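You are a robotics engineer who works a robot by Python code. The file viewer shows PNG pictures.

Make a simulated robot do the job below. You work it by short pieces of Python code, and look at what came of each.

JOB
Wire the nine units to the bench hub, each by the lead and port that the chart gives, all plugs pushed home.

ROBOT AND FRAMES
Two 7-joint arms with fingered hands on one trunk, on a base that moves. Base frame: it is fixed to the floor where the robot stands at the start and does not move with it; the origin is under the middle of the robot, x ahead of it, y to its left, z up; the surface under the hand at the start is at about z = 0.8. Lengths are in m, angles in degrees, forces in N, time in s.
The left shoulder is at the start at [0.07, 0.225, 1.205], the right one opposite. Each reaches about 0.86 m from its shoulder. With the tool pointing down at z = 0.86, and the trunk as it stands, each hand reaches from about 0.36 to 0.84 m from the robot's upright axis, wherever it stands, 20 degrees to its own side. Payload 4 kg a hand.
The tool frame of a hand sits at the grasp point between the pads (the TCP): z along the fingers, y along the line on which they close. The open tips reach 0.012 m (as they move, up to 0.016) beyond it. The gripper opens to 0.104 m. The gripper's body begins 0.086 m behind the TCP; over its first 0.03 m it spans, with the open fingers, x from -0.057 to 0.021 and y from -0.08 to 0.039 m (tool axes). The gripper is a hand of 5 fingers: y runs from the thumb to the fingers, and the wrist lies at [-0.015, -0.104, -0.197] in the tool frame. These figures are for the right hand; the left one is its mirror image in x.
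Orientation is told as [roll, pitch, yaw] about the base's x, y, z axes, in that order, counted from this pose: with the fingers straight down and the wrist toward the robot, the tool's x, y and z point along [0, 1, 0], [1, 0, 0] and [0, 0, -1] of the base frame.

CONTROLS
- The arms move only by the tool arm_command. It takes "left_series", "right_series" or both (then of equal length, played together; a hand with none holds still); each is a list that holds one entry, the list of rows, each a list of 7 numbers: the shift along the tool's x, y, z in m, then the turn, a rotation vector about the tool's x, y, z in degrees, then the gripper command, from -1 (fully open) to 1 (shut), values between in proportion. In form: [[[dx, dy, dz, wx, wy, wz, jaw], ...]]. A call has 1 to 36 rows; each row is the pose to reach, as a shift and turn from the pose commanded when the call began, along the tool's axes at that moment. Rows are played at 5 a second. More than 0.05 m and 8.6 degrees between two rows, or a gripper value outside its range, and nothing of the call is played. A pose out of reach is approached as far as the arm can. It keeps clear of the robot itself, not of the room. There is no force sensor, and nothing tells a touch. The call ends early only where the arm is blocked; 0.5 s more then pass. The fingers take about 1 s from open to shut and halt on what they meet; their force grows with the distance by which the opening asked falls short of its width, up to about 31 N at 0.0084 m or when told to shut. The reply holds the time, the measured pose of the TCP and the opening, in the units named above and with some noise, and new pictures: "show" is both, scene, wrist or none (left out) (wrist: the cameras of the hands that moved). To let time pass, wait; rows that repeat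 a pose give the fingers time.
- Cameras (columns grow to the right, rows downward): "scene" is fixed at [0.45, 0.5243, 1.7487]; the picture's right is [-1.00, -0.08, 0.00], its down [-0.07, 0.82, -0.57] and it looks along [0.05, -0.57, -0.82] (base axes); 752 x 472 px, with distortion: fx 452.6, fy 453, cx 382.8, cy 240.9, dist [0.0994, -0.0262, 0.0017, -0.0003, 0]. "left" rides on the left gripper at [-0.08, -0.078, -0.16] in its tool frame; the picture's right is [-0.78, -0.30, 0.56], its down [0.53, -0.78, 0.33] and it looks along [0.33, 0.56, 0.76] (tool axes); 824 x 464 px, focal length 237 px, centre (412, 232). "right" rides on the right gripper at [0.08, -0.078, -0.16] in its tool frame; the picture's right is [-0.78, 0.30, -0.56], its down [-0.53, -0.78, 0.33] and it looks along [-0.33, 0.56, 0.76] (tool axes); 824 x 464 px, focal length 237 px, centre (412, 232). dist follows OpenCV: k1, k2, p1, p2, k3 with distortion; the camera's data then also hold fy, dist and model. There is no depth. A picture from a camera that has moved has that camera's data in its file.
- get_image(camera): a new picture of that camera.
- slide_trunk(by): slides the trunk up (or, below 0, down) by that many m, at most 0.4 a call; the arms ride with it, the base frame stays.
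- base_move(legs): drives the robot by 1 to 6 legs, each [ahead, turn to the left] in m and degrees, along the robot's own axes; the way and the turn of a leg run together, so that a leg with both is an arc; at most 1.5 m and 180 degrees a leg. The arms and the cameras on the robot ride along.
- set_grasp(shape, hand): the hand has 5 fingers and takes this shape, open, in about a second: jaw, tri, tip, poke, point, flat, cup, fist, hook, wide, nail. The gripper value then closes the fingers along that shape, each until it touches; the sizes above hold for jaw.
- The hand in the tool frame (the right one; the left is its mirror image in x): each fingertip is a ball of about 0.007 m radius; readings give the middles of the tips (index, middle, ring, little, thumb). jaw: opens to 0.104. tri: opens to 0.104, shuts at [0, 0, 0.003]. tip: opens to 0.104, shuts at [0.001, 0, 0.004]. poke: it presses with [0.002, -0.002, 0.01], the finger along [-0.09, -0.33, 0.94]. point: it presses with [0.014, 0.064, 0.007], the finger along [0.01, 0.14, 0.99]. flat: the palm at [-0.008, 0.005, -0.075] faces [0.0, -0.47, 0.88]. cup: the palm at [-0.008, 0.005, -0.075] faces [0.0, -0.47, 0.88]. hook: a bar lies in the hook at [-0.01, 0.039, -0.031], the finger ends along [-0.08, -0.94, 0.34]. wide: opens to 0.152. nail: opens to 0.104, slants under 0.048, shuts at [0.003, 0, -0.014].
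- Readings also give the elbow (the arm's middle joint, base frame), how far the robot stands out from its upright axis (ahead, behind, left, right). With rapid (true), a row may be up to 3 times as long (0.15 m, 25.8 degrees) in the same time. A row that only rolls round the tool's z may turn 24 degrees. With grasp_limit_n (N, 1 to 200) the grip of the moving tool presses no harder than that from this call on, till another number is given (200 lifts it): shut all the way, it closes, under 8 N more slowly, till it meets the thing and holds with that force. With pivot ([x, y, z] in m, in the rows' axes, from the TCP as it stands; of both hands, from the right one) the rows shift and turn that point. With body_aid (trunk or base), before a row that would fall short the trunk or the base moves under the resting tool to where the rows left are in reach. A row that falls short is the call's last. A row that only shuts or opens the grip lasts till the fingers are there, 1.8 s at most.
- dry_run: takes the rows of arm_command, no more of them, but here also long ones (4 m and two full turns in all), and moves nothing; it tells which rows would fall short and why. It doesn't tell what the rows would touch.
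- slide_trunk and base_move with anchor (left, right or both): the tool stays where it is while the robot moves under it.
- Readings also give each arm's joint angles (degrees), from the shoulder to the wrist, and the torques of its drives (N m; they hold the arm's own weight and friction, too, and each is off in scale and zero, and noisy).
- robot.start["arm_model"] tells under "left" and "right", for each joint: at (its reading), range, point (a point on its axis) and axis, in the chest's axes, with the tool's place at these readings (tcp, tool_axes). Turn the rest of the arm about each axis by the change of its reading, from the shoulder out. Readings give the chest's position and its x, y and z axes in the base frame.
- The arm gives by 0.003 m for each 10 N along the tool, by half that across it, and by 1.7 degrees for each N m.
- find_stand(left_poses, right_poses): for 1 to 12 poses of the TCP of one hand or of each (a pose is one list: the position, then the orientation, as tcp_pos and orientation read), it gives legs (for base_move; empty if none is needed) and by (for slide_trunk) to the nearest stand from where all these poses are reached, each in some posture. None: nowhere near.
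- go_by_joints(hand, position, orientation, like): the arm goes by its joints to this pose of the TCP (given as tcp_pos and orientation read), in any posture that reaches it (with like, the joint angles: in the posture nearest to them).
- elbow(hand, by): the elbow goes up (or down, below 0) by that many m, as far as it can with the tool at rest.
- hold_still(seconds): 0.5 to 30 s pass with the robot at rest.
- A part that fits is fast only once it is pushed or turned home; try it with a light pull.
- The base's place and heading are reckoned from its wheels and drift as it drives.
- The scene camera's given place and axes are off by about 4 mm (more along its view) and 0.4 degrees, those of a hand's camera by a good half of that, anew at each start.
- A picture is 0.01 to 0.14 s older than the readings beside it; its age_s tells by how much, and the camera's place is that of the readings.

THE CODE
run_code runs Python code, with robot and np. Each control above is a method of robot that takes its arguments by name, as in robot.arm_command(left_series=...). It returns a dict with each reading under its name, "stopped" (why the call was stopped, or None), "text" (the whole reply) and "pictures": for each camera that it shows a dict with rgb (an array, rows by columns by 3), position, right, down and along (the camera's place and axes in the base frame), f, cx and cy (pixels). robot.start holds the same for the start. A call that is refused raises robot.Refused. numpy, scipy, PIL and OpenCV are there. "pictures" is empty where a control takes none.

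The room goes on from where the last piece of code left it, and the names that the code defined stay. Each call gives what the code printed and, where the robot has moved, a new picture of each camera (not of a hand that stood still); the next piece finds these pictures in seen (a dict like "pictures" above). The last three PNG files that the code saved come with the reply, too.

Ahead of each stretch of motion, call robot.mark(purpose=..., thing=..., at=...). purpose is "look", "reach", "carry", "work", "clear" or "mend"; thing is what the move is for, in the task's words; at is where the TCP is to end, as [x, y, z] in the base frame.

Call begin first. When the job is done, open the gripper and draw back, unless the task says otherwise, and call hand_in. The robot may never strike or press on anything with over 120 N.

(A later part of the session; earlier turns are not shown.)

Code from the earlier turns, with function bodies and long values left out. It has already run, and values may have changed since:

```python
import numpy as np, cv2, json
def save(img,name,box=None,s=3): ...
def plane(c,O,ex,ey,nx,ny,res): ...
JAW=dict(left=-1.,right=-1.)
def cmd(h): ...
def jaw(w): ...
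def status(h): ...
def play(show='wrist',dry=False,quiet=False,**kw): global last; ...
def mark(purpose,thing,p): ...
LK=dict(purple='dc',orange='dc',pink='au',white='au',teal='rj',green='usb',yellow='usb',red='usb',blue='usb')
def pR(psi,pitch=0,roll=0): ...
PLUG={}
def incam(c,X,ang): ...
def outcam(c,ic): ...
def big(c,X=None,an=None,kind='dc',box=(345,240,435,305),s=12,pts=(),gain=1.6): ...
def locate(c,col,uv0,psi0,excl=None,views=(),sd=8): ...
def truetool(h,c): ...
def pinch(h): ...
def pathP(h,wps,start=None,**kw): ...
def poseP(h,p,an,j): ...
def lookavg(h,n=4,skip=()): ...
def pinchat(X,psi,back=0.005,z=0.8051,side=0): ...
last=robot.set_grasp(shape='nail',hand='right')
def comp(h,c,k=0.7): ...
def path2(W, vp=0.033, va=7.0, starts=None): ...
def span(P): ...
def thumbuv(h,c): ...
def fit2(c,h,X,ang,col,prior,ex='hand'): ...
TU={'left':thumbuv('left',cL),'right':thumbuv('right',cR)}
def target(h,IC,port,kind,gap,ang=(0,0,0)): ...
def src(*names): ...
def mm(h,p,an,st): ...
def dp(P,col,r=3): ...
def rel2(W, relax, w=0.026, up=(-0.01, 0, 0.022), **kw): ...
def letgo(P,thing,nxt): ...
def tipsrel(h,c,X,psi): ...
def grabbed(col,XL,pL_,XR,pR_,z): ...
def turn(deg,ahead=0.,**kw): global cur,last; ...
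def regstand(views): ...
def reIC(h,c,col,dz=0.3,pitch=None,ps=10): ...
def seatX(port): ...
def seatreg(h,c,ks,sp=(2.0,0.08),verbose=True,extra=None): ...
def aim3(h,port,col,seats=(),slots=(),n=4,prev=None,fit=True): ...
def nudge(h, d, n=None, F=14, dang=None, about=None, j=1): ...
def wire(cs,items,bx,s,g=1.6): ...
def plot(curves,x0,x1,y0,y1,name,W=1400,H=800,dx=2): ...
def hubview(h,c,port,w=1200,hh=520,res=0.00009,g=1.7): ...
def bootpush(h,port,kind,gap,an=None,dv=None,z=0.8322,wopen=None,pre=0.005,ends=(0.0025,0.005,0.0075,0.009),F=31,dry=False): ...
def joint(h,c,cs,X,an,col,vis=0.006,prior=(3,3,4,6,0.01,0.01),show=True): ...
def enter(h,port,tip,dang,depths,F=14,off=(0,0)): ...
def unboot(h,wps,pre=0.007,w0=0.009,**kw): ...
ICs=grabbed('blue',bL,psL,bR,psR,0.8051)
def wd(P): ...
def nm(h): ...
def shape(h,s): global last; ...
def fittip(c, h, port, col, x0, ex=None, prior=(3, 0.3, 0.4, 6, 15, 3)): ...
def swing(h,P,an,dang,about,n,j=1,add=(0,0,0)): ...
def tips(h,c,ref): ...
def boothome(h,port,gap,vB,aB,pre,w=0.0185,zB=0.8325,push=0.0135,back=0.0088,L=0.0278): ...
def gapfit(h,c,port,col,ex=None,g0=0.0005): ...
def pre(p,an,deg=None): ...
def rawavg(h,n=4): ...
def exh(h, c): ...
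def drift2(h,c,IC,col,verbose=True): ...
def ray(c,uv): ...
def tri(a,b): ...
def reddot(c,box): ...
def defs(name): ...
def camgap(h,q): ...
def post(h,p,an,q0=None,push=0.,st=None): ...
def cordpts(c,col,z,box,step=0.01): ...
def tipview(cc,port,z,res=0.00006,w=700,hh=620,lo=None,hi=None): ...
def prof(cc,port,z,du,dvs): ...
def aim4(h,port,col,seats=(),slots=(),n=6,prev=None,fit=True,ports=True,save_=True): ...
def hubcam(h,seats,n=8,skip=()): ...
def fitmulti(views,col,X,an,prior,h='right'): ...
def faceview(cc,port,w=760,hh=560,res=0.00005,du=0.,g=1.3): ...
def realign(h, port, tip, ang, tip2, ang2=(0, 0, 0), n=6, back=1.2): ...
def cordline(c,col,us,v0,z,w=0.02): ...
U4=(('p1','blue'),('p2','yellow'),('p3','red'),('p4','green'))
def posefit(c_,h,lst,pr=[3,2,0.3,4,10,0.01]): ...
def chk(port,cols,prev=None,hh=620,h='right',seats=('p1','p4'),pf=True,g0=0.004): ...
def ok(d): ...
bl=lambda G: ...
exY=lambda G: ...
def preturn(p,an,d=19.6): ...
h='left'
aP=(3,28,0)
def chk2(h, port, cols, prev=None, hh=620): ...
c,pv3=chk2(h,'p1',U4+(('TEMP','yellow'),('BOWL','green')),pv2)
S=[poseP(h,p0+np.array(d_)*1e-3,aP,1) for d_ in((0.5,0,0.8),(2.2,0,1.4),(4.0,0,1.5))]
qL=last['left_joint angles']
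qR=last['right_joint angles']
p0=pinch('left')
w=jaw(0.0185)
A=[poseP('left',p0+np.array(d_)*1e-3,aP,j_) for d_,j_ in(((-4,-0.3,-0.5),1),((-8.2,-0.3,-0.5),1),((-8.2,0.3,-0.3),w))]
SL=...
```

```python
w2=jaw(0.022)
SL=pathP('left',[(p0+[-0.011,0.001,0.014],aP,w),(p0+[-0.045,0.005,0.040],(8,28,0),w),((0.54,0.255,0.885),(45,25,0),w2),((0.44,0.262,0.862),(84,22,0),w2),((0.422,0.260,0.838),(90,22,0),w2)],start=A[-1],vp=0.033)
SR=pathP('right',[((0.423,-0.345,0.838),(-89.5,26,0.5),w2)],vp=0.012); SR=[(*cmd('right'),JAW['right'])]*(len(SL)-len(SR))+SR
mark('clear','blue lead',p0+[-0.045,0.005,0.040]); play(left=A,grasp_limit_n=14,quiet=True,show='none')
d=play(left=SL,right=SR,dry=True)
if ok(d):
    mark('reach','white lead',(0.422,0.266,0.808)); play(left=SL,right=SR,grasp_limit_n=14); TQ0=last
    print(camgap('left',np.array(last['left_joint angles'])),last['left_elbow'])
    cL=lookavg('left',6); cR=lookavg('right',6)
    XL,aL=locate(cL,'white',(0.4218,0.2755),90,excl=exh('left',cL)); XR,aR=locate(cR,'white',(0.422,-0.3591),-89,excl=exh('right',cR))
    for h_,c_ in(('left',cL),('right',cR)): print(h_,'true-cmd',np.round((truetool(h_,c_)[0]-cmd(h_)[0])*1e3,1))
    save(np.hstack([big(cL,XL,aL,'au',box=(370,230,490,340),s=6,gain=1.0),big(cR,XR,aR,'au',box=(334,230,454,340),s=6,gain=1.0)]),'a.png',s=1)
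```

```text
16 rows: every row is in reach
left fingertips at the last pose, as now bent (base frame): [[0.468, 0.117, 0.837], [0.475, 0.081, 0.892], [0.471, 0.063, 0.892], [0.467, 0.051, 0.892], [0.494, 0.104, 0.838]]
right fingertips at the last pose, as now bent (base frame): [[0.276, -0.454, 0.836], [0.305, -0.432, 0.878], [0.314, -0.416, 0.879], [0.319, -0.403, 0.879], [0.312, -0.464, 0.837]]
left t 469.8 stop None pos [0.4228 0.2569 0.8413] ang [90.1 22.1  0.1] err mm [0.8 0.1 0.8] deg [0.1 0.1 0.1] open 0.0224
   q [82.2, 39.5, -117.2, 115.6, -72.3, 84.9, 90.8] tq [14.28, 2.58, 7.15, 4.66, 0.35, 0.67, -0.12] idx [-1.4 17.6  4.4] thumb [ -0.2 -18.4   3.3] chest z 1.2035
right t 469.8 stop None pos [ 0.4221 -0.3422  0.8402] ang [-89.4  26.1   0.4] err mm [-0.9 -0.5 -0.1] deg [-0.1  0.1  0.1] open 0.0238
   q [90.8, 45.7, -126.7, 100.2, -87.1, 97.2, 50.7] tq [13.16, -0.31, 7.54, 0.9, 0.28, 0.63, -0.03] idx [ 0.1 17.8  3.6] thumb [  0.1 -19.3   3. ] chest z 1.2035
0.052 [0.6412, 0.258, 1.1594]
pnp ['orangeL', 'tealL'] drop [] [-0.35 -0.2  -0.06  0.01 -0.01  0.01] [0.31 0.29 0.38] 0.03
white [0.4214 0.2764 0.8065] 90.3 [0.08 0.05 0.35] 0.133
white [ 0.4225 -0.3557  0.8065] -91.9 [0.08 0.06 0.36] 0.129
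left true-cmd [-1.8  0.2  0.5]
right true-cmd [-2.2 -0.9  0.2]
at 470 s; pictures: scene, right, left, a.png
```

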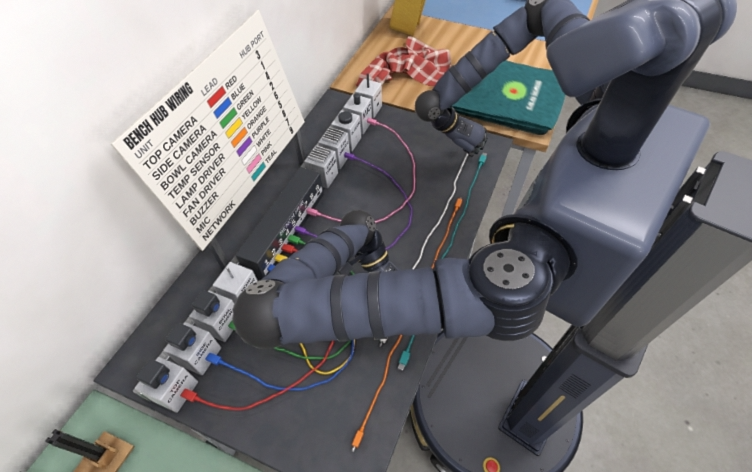

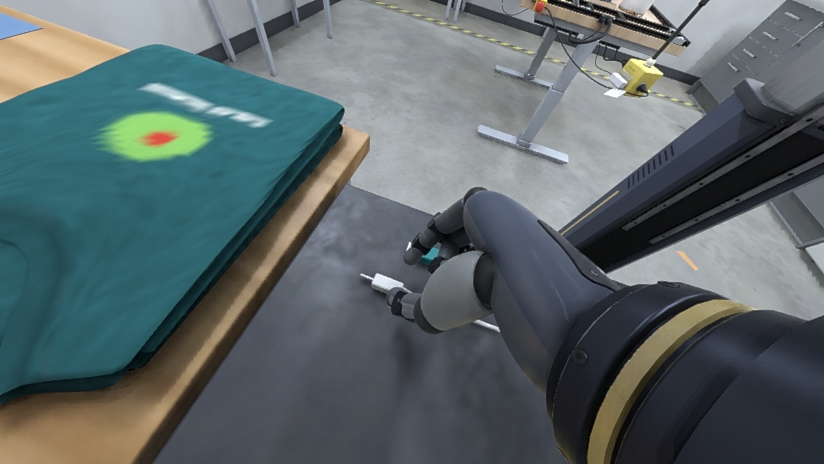

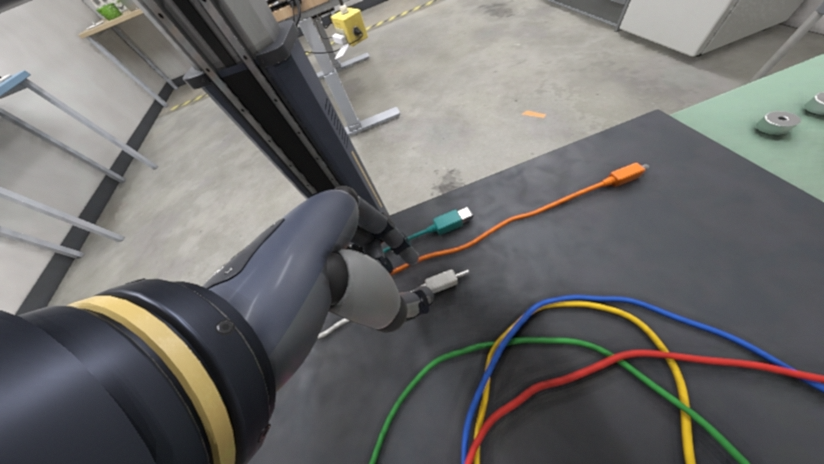

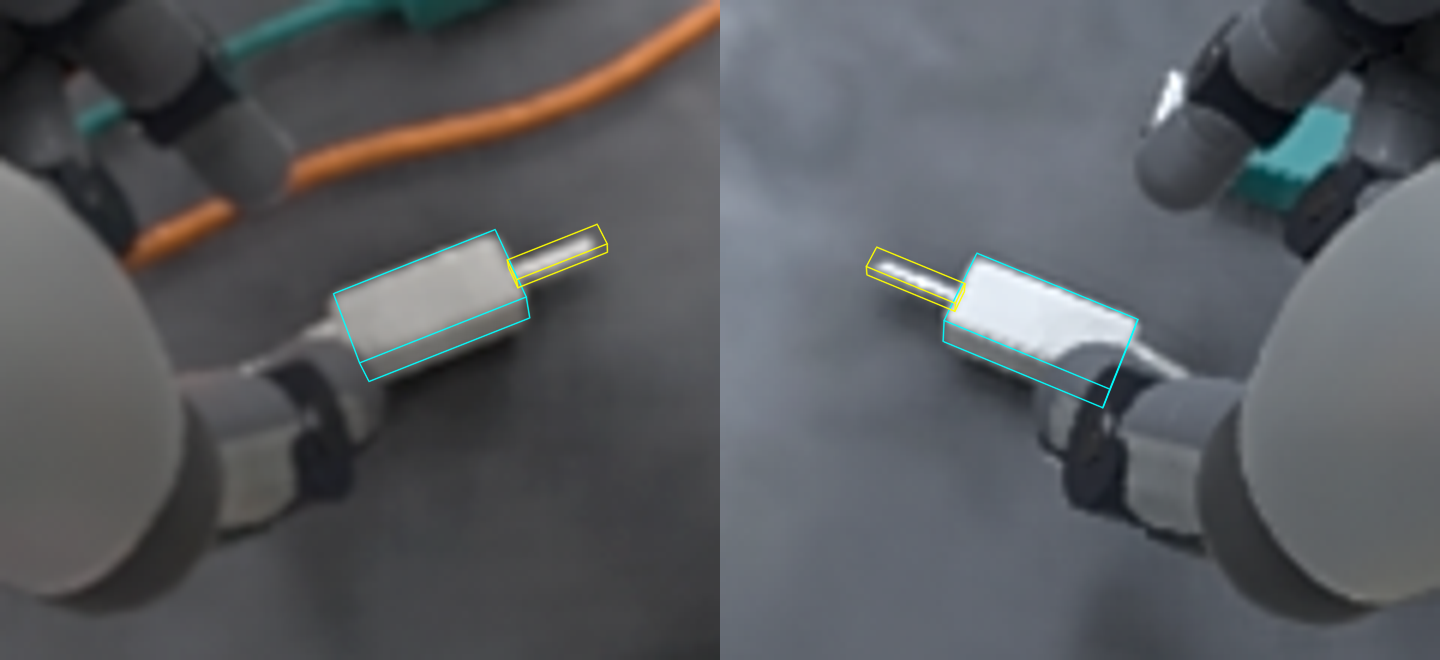

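```python
w=jaw(0.0185); aGL=(90.3,22,0); aGR=(-91,26,0.5)
gL=pinchat(XL,90.3,back=0.0060,z=0.8086)+comp('left',cL); gR=pinchat(XR,-91,back=0.0060,z=0.8082)+comp('right',cR)
P=path2({'left':[(gL+[0,-0.002,0.012],aGL,w),(gL,aGL,w)],'right':[(gR+[0,0.001,0.012],aGR,w),(gR,aGR,w)]},vp=0.010)
d=play(**P,dry=True)
def both_look(XL,aL,XR,aR,col,n=8,box=None):
    out={}; ims=[]
    for h_,X_,a_ in(('left',XL,aL),('right',XR,aR)):
        c_=rawavg(h_,n); TU[h_]=thumbuv(h_,c_); X1,a1,sd,rms=fit2(c_,h_,X_,(a_[0],0,0),col,[4,4,0.01,8,0.01,0.01],ex=exh(h_,c_)); print(h_,np.round(X1,4),np.round(a1[0],1),round(rms,3),'open',last[h_+'_opening']); tipsrel(h_,c_,X1,a1[0]); out[h_]=(c_,X1,a1)
        ims.append(big(c_,X1,a1,LK[col],box=(375,230,485,325) if h_=='left' else (339,230,449,325),s=7,gain=1.0 if col=='white' else 1.3))
    save(np.hstack(ims),'a.png',s=1); return out
if ok(d):
    play(**P,grasp_limit_n=14,quiet=True); O=both_look(XL,aL,XR,aR,'white')
```

```text
5 rows: every row is in reach
left fingertips at the last pose, as now bent (base frame): [[0.469, 0.127, 0.808], [0.481, 0.094, 0.851], [0.478, 0.076, 0.853], [0.475, 0.063, 0.855], [0.504, 0.115, 0.808]]
right fingertips at the last pose, as now bent (base frame): [[0.276, -0.458, 0.807], [0.306, -0.436, 0.849], [0.315, -0.421, 0.849], [0.321, -0.408, 0.849], [0.311, -0.47, 0.808]]
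left [0.4229 0.2766 0.8065] 89.4 0.129 open 0.0188
left index [-8.1 17.2  4.2] thumb [ -7.9 -16.3   4.4] force [ 2.  -1.4  6.2]
right [ 0.4246 -0.3563  0.8065] -90.5 0.13 open 0.0226
right index [ -7.6 -15.6   2.1] thumb [-7.5 15.1  3.7] force [1.  1.8 5.6]
at 471 s; pictures: scene, right, left, a.png
```

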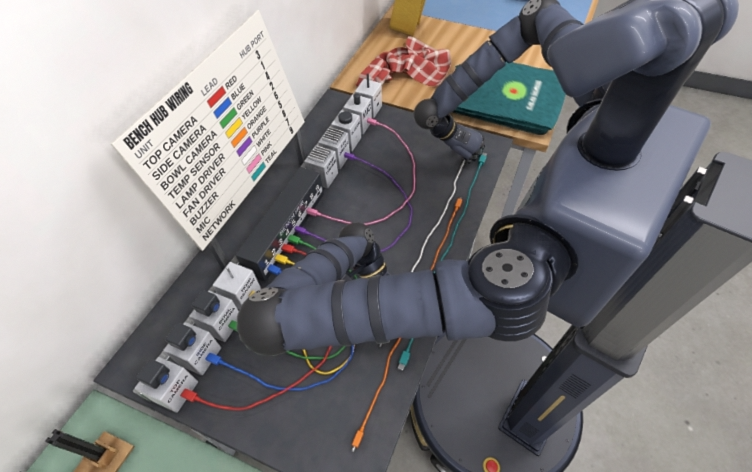

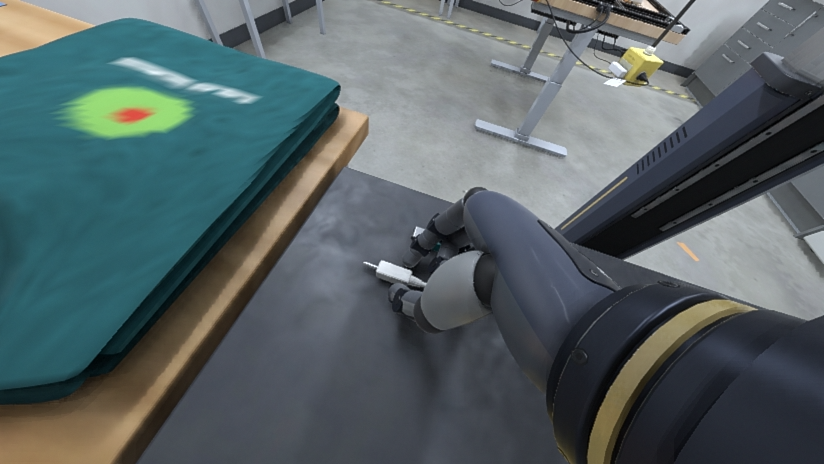

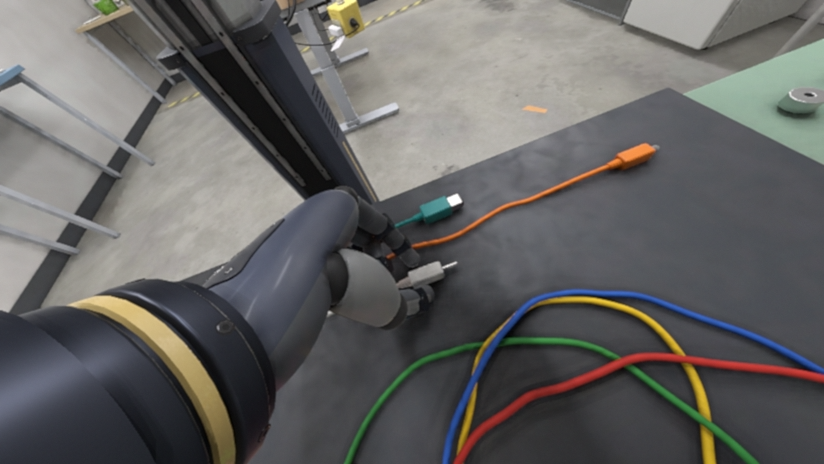

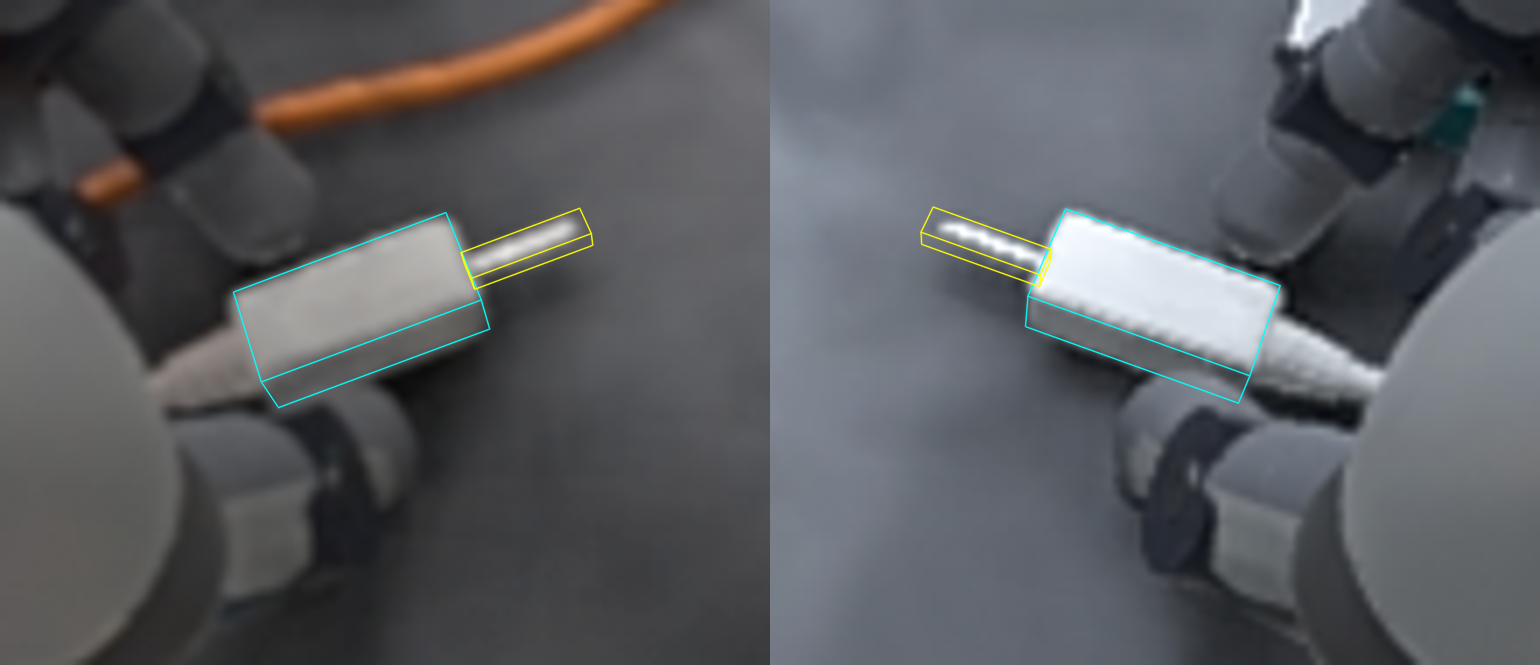

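```python
gL2=gL+[0,0,0.0017]; gR2=gR+[0,0,0.0015]
play(left=[poseP('left',gL2,aGL,w),poseP('left',gL2,aGL,1)],right=[poseP('right',gR2,aGR,w),poseP('right',gR2,aGR,1)],grasp_limit_n=10,quiet=True)
O=both_look(O['left'][1],O['left'][2],O['right'][1],O['right'][2],'white',n=10); REF={}
for h_ in O: ICs[h_]=incam(*O[h_]); REF[h_]=O[h_][0]; print(h_); drift2(h_,O[h_][0],ICs[h_],'white')
PLUG['whiteL']['moved']=PLUG['whiteR']['moved']=True
tL,atL=target('left',ICs['left'],'p8','au',0.008,ang=(2,0,0)); tR,atR=target('right',ICs['right'],'BUZZ','au',0.008,ang=(-2,0,0)); print(np.round(tL,4),np.round(atL,1),np.round(tR,4),np.round(atR,1))
```

```text
left [0.4235 0.2769 0.8065] 88.8 0.126 open 0.0093
left index [-6.4 10.9  2.5] thumb [ -7.8 -11.7   3.6] force [ 0.8 -0.7  2.4]
right [ 0.4234 -0.356   0.8065] -88.2 0.123 open 0.0147
right index [ -8.5 -12.    2.4] thumb [-7.3 11.9  4.2] force [0.7 0.2 0.8]
left
   shift [-0. -0. -0.] turn [-0. -0. -0.] [0.5 0.  0. ] 0.126
   shift [-0.2  0.  -0.1] turn [ 1.2 -2.7 -0. ] [0.7 1.3 0. ] 0.124
   shift [-0.2 -0.1 -0.1] turn [ 1.4 -3.1 -1.6] [0.7 1.3 0.8] 0.125
right
   shift [ 0. -0. -0.] turn [-0.  0.  0.] [0.3 0.  0. ] 0.123
   shift [ 0.1 -0.3 -0.8] turn [0.6 1.1 0. ] [0.6 1.3 0. ] 0.123
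   shift [ 0.1  0.1 -0.2] turn [1.  1.3 2.5] [0.6 1.3 0.7] 0.122
[0.6957 0.0179 0.8349] [ 3.7 22.   0. ] [ 0.6952 -0.2496  0.8342] [-4.7 26.   0.4]
at 472 s; pictures: scene, right, left, a.png
```

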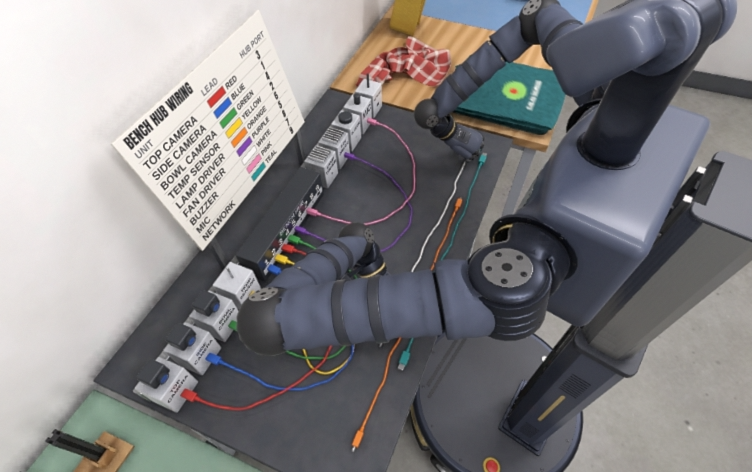

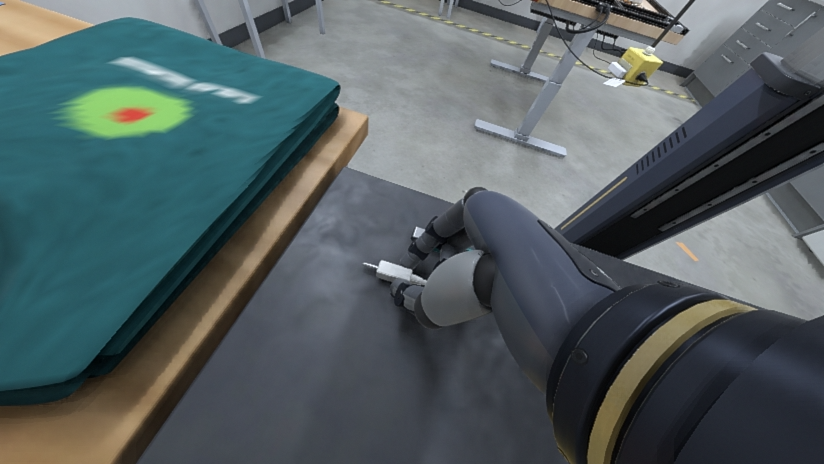

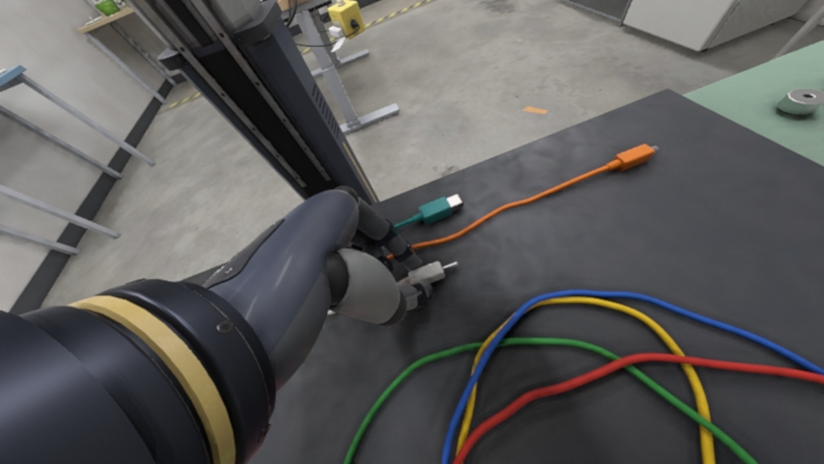

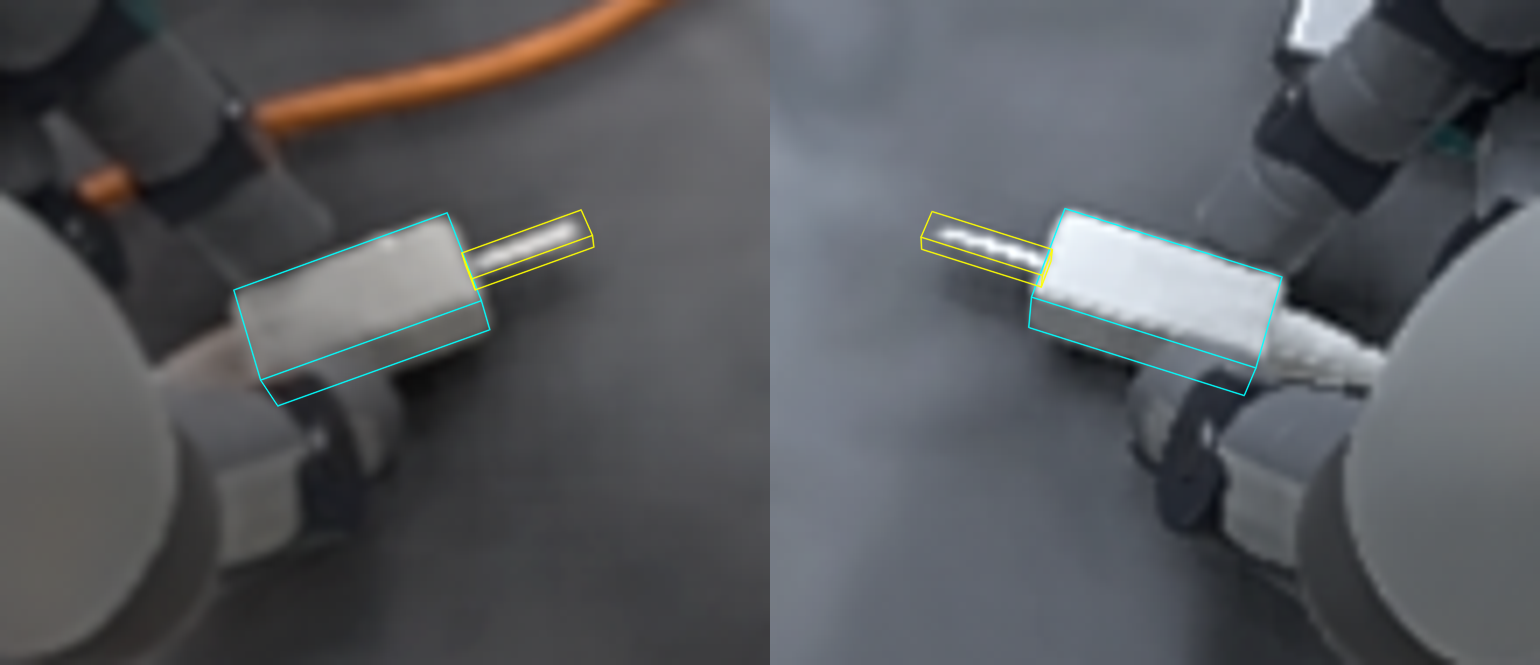

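```python
pl,pr=pinch('left'),pinch('right'); tL=tL+[0.0012,-0.0005,0.0003]
waitR=np.array([0.632,-0.345,0.862]); aW=(-16,26,0.4)
W={'left':[(pl+[0.002,-0.004,0.018],aGL,1),((0.455,0.245,0.885),(80,22,0),1),((0.535,0.185,0.925),(52,22,0),1),((0.615,0.075,0.895),(20,22,0),1),(tL+[-0.028,0.002,0.012],atL,1),(tL,atL,1)],
   'right':[(pr+[0.002,0.003,0.018],aGR,1),((0.455,-0.335,0.885),(-82,26,0.5),1),((0.53,-0.335,0.922),(-56,26,0.5),1),((0.60,-0.342,0.895),(-28,26,0.5),1),(waitR+[-0.003,0,0.004],aW,1),(waitR,aW,1)]}
P=path2(W,vp=0.026,va=6.5); print(len(P['left'])); print(span(P)); print(wd(P)); d=play(**P,dry=True)
```

```text
20
[0.615 0.605 0.593 0.581 0.57  0.558 0.544 0.529 0.513 0.496 0.476 0.457
 0.438 0.42  0.403 0.386 0.372 0.367 0.368 0.369]
[0.424 0.411 0.385 0.358 0.334 0.306 0.279 0.255 0.233 0.213 0.193 0.177
 0.162 0.151 0.143 0.136 0.131 0.131 0.134 0.137]
20 rows: every row is in reach
left fingertips at the last pose, as now bent (base frame): [[0.669, -0.194, 0.834], [0.638, -0.2, 0.878], [0.62, -0.199, 0.88], [0.607, -0.196, 0.882], [0.662, -0.216, 0.835]]
right fingertips at the last pose, as now bent (base frame): [[0.483, -0.537, 0.862], [0.462, -0.506, 0.912], [0.45, -0.492, 0.91], [0.439, -0.485, 0.91], [0.496, -0.516, 0.863]]
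at 472 s; pictures: scene
```

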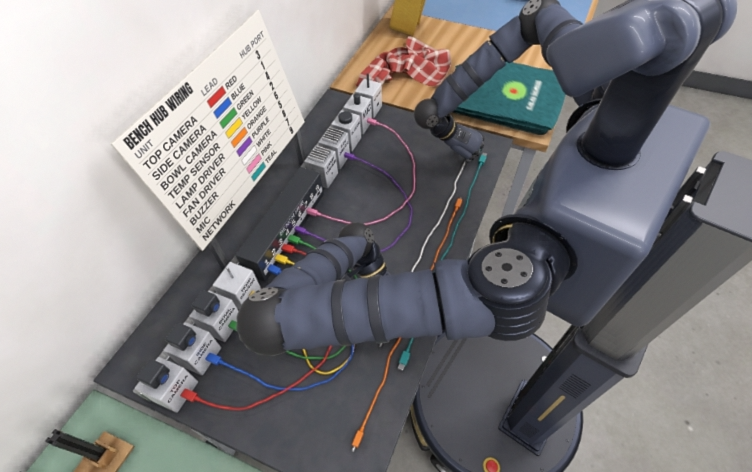

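```python
mark('carry','white lead',tL); play(**P,grasp_limit_n=12); TQ0=last; h='left'
c,o,pv=aim4(h,'p8','white',seats=['p7'],n=10); print('right'); cR=rawavg('right',6); drift2('right',cR,ICs['right'],'white')
save(np.hstack([big(REF['left'],box=(385,235,475,320),s=8,gain=1.0),big(c,box=(385,235,475,320),s=8,gain=1.0)]),'b.png',s=1)
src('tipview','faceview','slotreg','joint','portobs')
```

```text
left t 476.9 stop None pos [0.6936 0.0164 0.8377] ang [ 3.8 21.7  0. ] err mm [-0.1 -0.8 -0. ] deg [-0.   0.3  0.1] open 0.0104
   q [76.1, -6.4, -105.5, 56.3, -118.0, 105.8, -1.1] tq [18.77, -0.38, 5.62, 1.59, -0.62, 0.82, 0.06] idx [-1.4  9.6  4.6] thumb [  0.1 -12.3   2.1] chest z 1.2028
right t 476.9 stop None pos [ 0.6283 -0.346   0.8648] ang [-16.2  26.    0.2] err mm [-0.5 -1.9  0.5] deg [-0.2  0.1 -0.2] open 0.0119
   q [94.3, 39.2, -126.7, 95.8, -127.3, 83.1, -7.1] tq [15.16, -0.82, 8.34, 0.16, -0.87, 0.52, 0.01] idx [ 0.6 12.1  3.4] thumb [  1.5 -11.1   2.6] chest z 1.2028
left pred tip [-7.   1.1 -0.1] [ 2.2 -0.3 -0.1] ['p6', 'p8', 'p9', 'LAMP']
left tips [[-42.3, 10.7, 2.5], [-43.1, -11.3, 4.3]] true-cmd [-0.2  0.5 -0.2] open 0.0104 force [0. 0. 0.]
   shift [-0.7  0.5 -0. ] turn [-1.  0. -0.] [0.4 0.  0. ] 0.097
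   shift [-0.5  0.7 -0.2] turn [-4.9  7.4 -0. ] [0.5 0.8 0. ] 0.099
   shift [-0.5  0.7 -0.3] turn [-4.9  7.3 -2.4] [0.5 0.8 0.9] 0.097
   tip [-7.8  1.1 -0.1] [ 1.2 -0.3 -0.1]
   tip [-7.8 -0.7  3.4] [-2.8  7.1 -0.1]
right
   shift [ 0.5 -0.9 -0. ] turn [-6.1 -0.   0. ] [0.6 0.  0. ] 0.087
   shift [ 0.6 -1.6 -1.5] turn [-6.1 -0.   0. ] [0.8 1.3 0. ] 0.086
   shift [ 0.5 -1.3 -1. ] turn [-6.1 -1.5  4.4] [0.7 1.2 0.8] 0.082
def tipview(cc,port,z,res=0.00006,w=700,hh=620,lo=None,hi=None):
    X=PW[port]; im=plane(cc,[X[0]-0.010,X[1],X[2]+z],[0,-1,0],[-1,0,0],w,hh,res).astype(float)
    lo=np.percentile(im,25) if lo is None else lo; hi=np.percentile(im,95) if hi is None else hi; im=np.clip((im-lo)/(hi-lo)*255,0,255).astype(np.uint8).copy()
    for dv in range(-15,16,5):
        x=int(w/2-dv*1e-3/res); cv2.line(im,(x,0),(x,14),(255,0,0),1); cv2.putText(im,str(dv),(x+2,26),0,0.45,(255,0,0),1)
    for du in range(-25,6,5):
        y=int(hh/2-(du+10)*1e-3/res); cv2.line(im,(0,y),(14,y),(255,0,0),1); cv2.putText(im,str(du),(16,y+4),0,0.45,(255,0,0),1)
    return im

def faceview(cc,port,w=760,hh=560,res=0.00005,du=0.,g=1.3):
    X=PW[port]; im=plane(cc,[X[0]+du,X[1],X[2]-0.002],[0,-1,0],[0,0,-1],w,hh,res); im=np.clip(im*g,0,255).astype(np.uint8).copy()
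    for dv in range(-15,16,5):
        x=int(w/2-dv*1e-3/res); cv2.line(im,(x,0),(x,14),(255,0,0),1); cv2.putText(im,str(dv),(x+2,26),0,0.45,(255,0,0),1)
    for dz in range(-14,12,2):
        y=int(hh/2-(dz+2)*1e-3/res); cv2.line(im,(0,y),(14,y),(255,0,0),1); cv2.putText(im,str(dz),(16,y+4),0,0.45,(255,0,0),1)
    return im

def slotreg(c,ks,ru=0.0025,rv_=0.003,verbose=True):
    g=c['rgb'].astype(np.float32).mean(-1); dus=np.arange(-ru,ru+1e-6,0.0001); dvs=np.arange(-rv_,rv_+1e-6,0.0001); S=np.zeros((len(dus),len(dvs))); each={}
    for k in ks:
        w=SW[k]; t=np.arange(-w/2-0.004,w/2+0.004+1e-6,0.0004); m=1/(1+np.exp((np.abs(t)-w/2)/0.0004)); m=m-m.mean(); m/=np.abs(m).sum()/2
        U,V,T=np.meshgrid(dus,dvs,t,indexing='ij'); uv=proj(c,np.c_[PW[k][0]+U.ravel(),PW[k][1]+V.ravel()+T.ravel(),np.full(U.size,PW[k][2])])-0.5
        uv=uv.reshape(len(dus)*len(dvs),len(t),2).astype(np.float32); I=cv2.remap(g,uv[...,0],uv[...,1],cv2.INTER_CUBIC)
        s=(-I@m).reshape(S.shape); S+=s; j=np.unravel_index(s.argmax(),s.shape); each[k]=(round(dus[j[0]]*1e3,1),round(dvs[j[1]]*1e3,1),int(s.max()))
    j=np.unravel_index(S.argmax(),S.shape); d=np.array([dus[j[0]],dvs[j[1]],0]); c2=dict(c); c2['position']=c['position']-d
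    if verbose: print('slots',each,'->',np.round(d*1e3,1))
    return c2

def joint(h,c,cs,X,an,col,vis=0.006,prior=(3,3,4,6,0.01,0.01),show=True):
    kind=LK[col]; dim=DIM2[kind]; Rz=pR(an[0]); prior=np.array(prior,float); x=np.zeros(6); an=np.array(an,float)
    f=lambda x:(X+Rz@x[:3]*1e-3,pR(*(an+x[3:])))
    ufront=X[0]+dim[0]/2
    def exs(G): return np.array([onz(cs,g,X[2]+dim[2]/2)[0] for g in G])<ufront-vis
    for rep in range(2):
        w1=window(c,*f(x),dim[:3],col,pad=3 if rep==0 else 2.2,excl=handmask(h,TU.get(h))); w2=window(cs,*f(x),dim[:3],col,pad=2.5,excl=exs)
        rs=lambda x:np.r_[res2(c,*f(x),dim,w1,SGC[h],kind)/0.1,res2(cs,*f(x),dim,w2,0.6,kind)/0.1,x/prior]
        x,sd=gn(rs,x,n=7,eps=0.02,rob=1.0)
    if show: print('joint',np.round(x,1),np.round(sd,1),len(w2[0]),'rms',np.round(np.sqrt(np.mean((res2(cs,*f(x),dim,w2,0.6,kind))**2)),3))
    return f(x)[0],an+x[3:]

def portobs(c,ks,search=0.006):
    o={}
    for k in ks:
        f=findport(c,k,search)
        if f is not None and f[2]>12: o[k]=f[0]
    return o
at 477 s; pictures: scene, right, left, a.png, b.png
```

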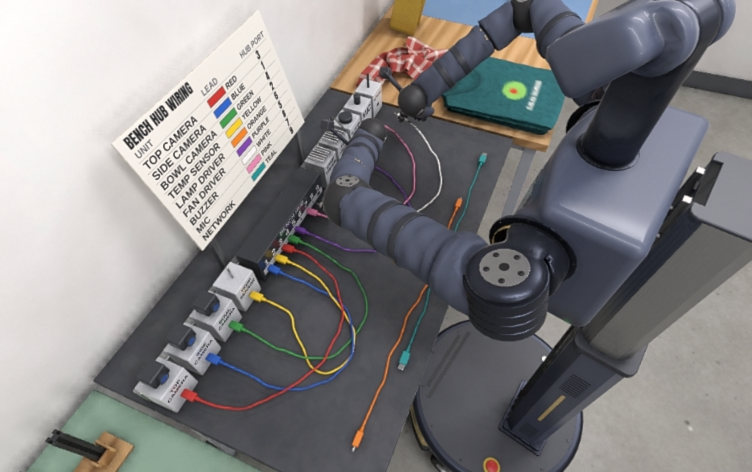

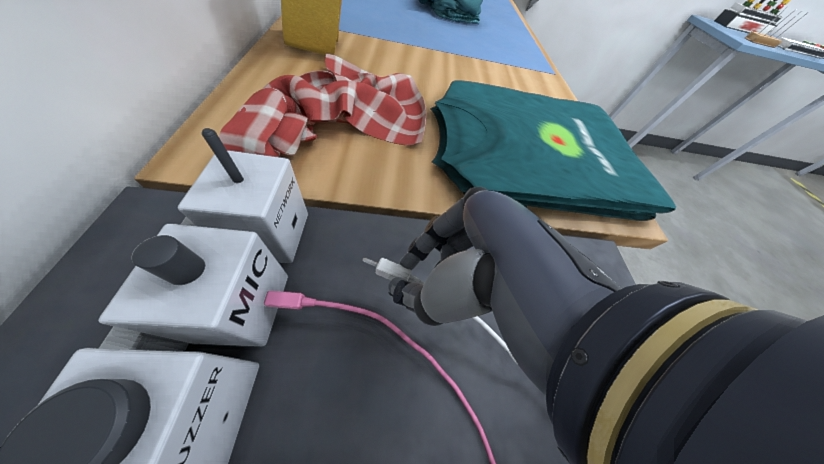

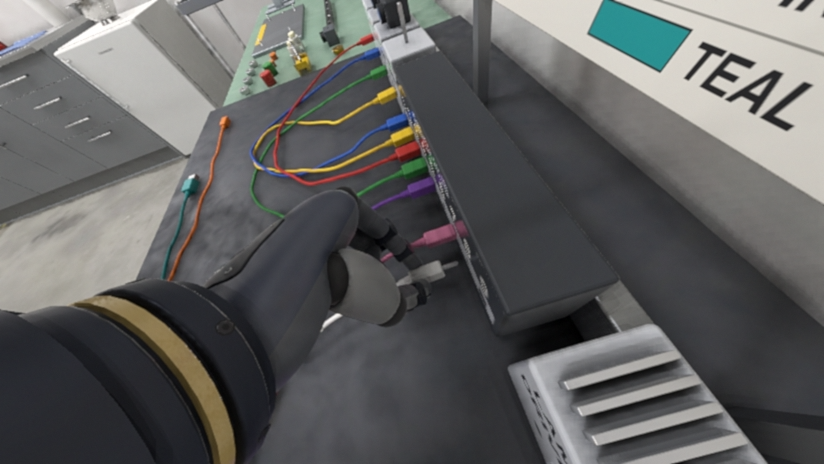

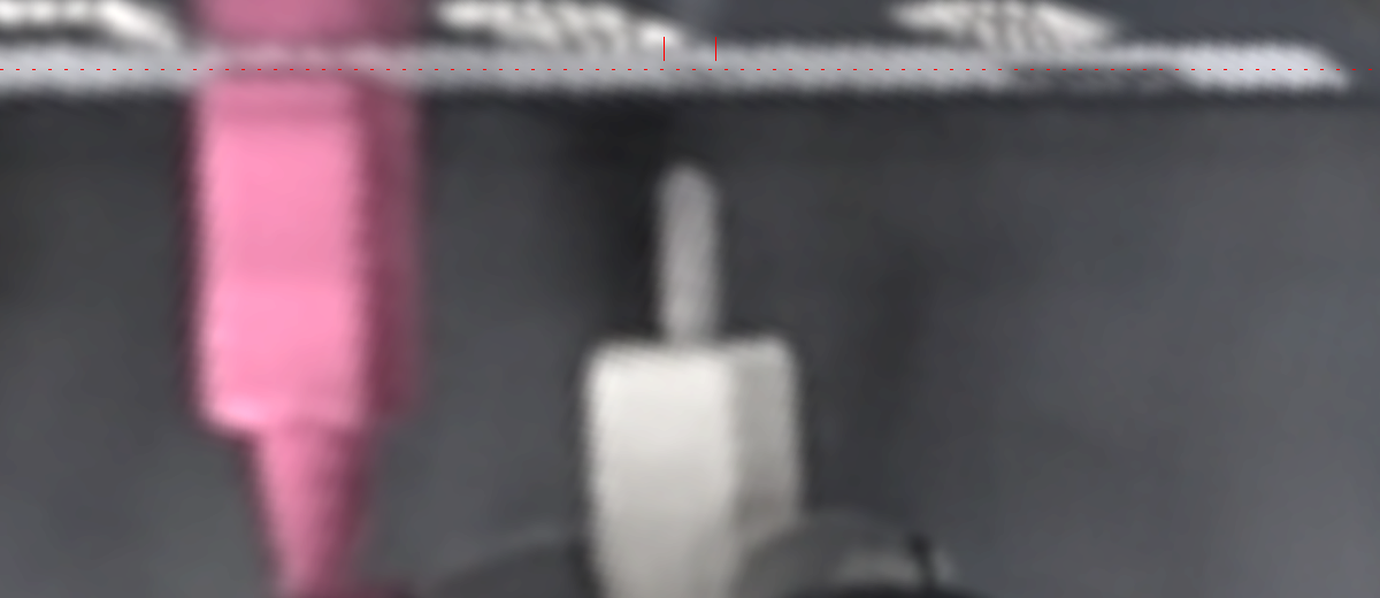

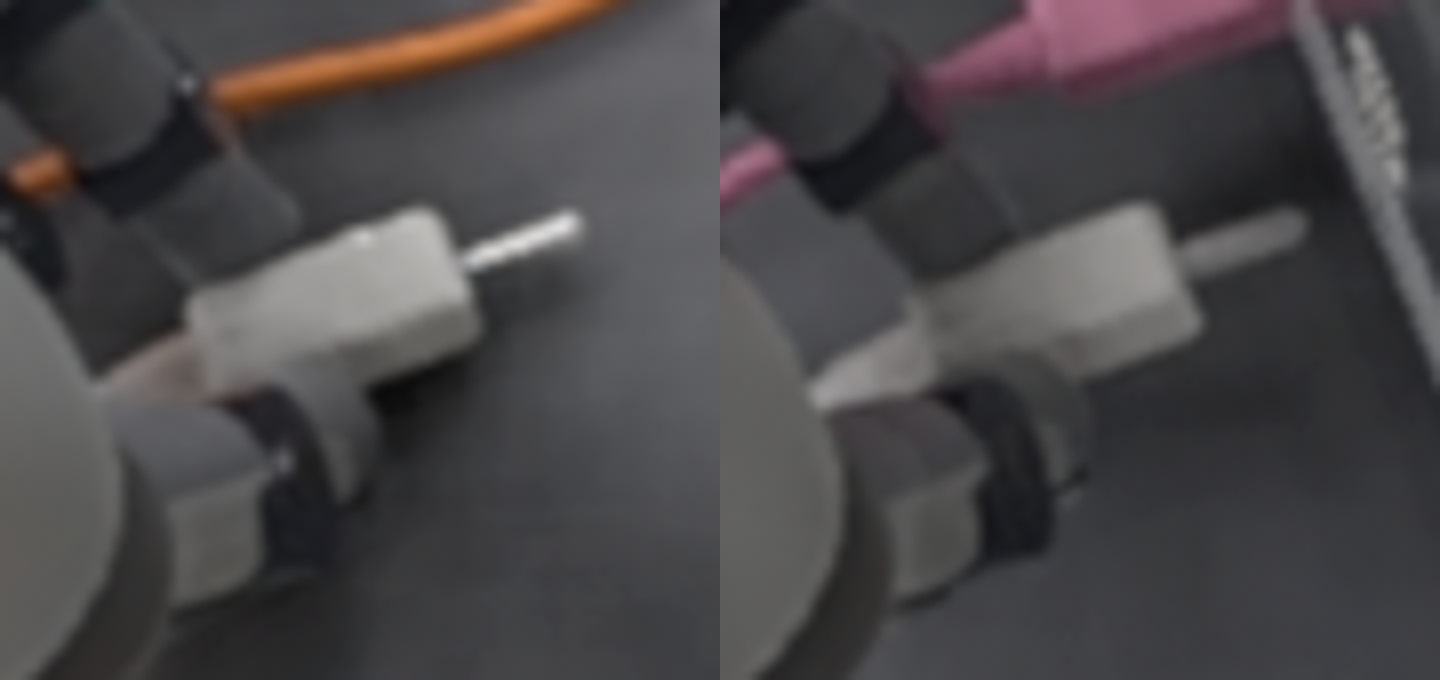

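```python
def plugview(c,IC,z=0.003,res=0.00006,w=560,hh=1000,lo=None,hi=None):
    X,an=outcam(c,IC); R=pR(*an); im=plane(c,X+R[:,2]*z+R[:,0]*0.004,-R[:,1],-R[:,0],w,hh,res).astype(float)
    lo=np.percentile(im,10) if lo is None else lo; hi=np.percentile(im,99.5) if hi is None else hi; im=np.clip((im-lo)/(hi-lo)*255,0,255).astype(np.uint8).copy()
    for dx in range(-25,35,5):
        y=int(hh/2-(dx-4)*1e-3/res)
        for dy in range(-15,16,5): cv2.circle(im,(int(w/2-dy*1e-3/res),y),1,(255,0,0),-1)
    return im
c=rawavg('left',24); c=seatreg('left',c,['p7','p5','p4'],sp=(1.0,0.06),verbose=True)
save(np.hstack([plugview(REF['left'],ICs['left']),plugview(c,ICs['left']),plugview(c,incam(c,seatX('p7'),(0,0,0)))]),'a.png',s=1); print(c['position'],REF['left']['position'])
```

```text
p7 [ 1.2 -0.  -0. ] -0.1 0.121
   p5 [ 0.4  0.1 -0. ] 1.1 0.073
   p4 [-0.2  0.7  0. ] 3.3 0.08
seatreg shift [-0.6  0.1 -0.3] [0.   0.01 0.03] sd [0.3 0.3 0.8] rms 0.44
[ 0.71333783 -0.0601698   1.01600566] [0.50193322 0.28250519 0.99200449]
at 477 s; pictures: a.png
```

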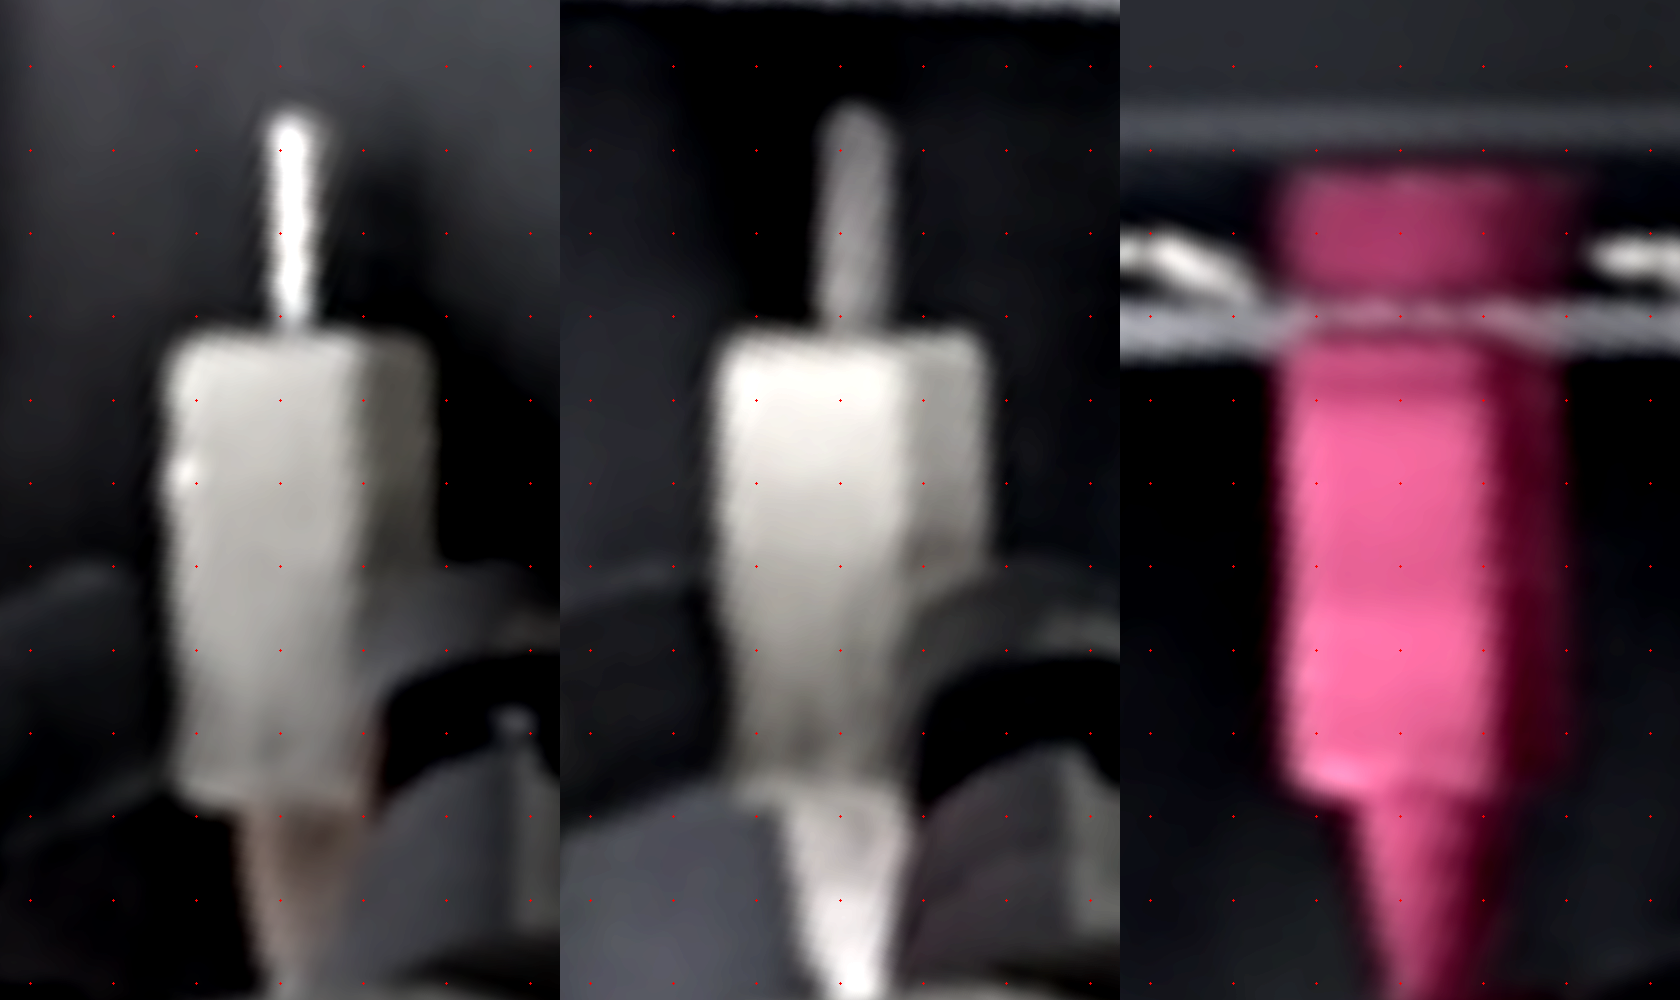

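```python
mark('work','white lead, hub port 8',cmd(h)[0]+[0.022,0,0])
enter(h,'p8',(-7.6,0.6,1.0),(0.8,-1.8,0),(-5.0,-2.5,-0.5,1.5,3.2),F=12)
c,o,pv=aim4(h,'p8','white',seats=['p7','p5'],n=10,prev=pv,ports=False); status(h)
```

```text
left pred tip [ 0.1 -1.3  0.9] [ 2.7 -2.  -0.1] []
left tips [[-35.9, 9.6, 4.7], [-35.3, -14.1, 6.2]] true-cmd [-3.9 -1.1  1.8] open 0.0109 force [ 1.5  1.4 -1.6]
   shift [-0.4  0.7  0. ] turn [ 0.5  0.  -0. ] [0.3 0.  0. ] 0.11
   shift [-0.3  0.8  0.1] turn [-3.5  8.  -0. ] [0.5 0.9 0. ] 0.115
   shift [-0.5  0.7 -0.1] turn [ 0.7 -0.7 -5.8] [0.7 1.2 1.3] 0.11
   tip [-0.4 -0.3  0.9] [ 3.2 -2.  -0.1]
   tip [-0.3 -2.3  5. ] [-0.9  6.  -0.1]
left t 478.3 stop None pos [0.7032 0.0157 0.8389] ang [ 4.5 20.1  0. ] err mm [-1.6 -0.4  1. ] deg [-0.1  0.1 -0. ] open 0.0109
   q [74.4, -7.6, -101.7, 51.0, -121.1, 106.4, -5.9] tq [19.25, -0.65, 6.55, 2.56, -0.54, 0.8, -0.05] idx [-0.9 11.2  4.3] thumb [ -0.3 -12.4   2.5] chest z 1.2035
at 478 s; pictures: scene, left, a.png
```

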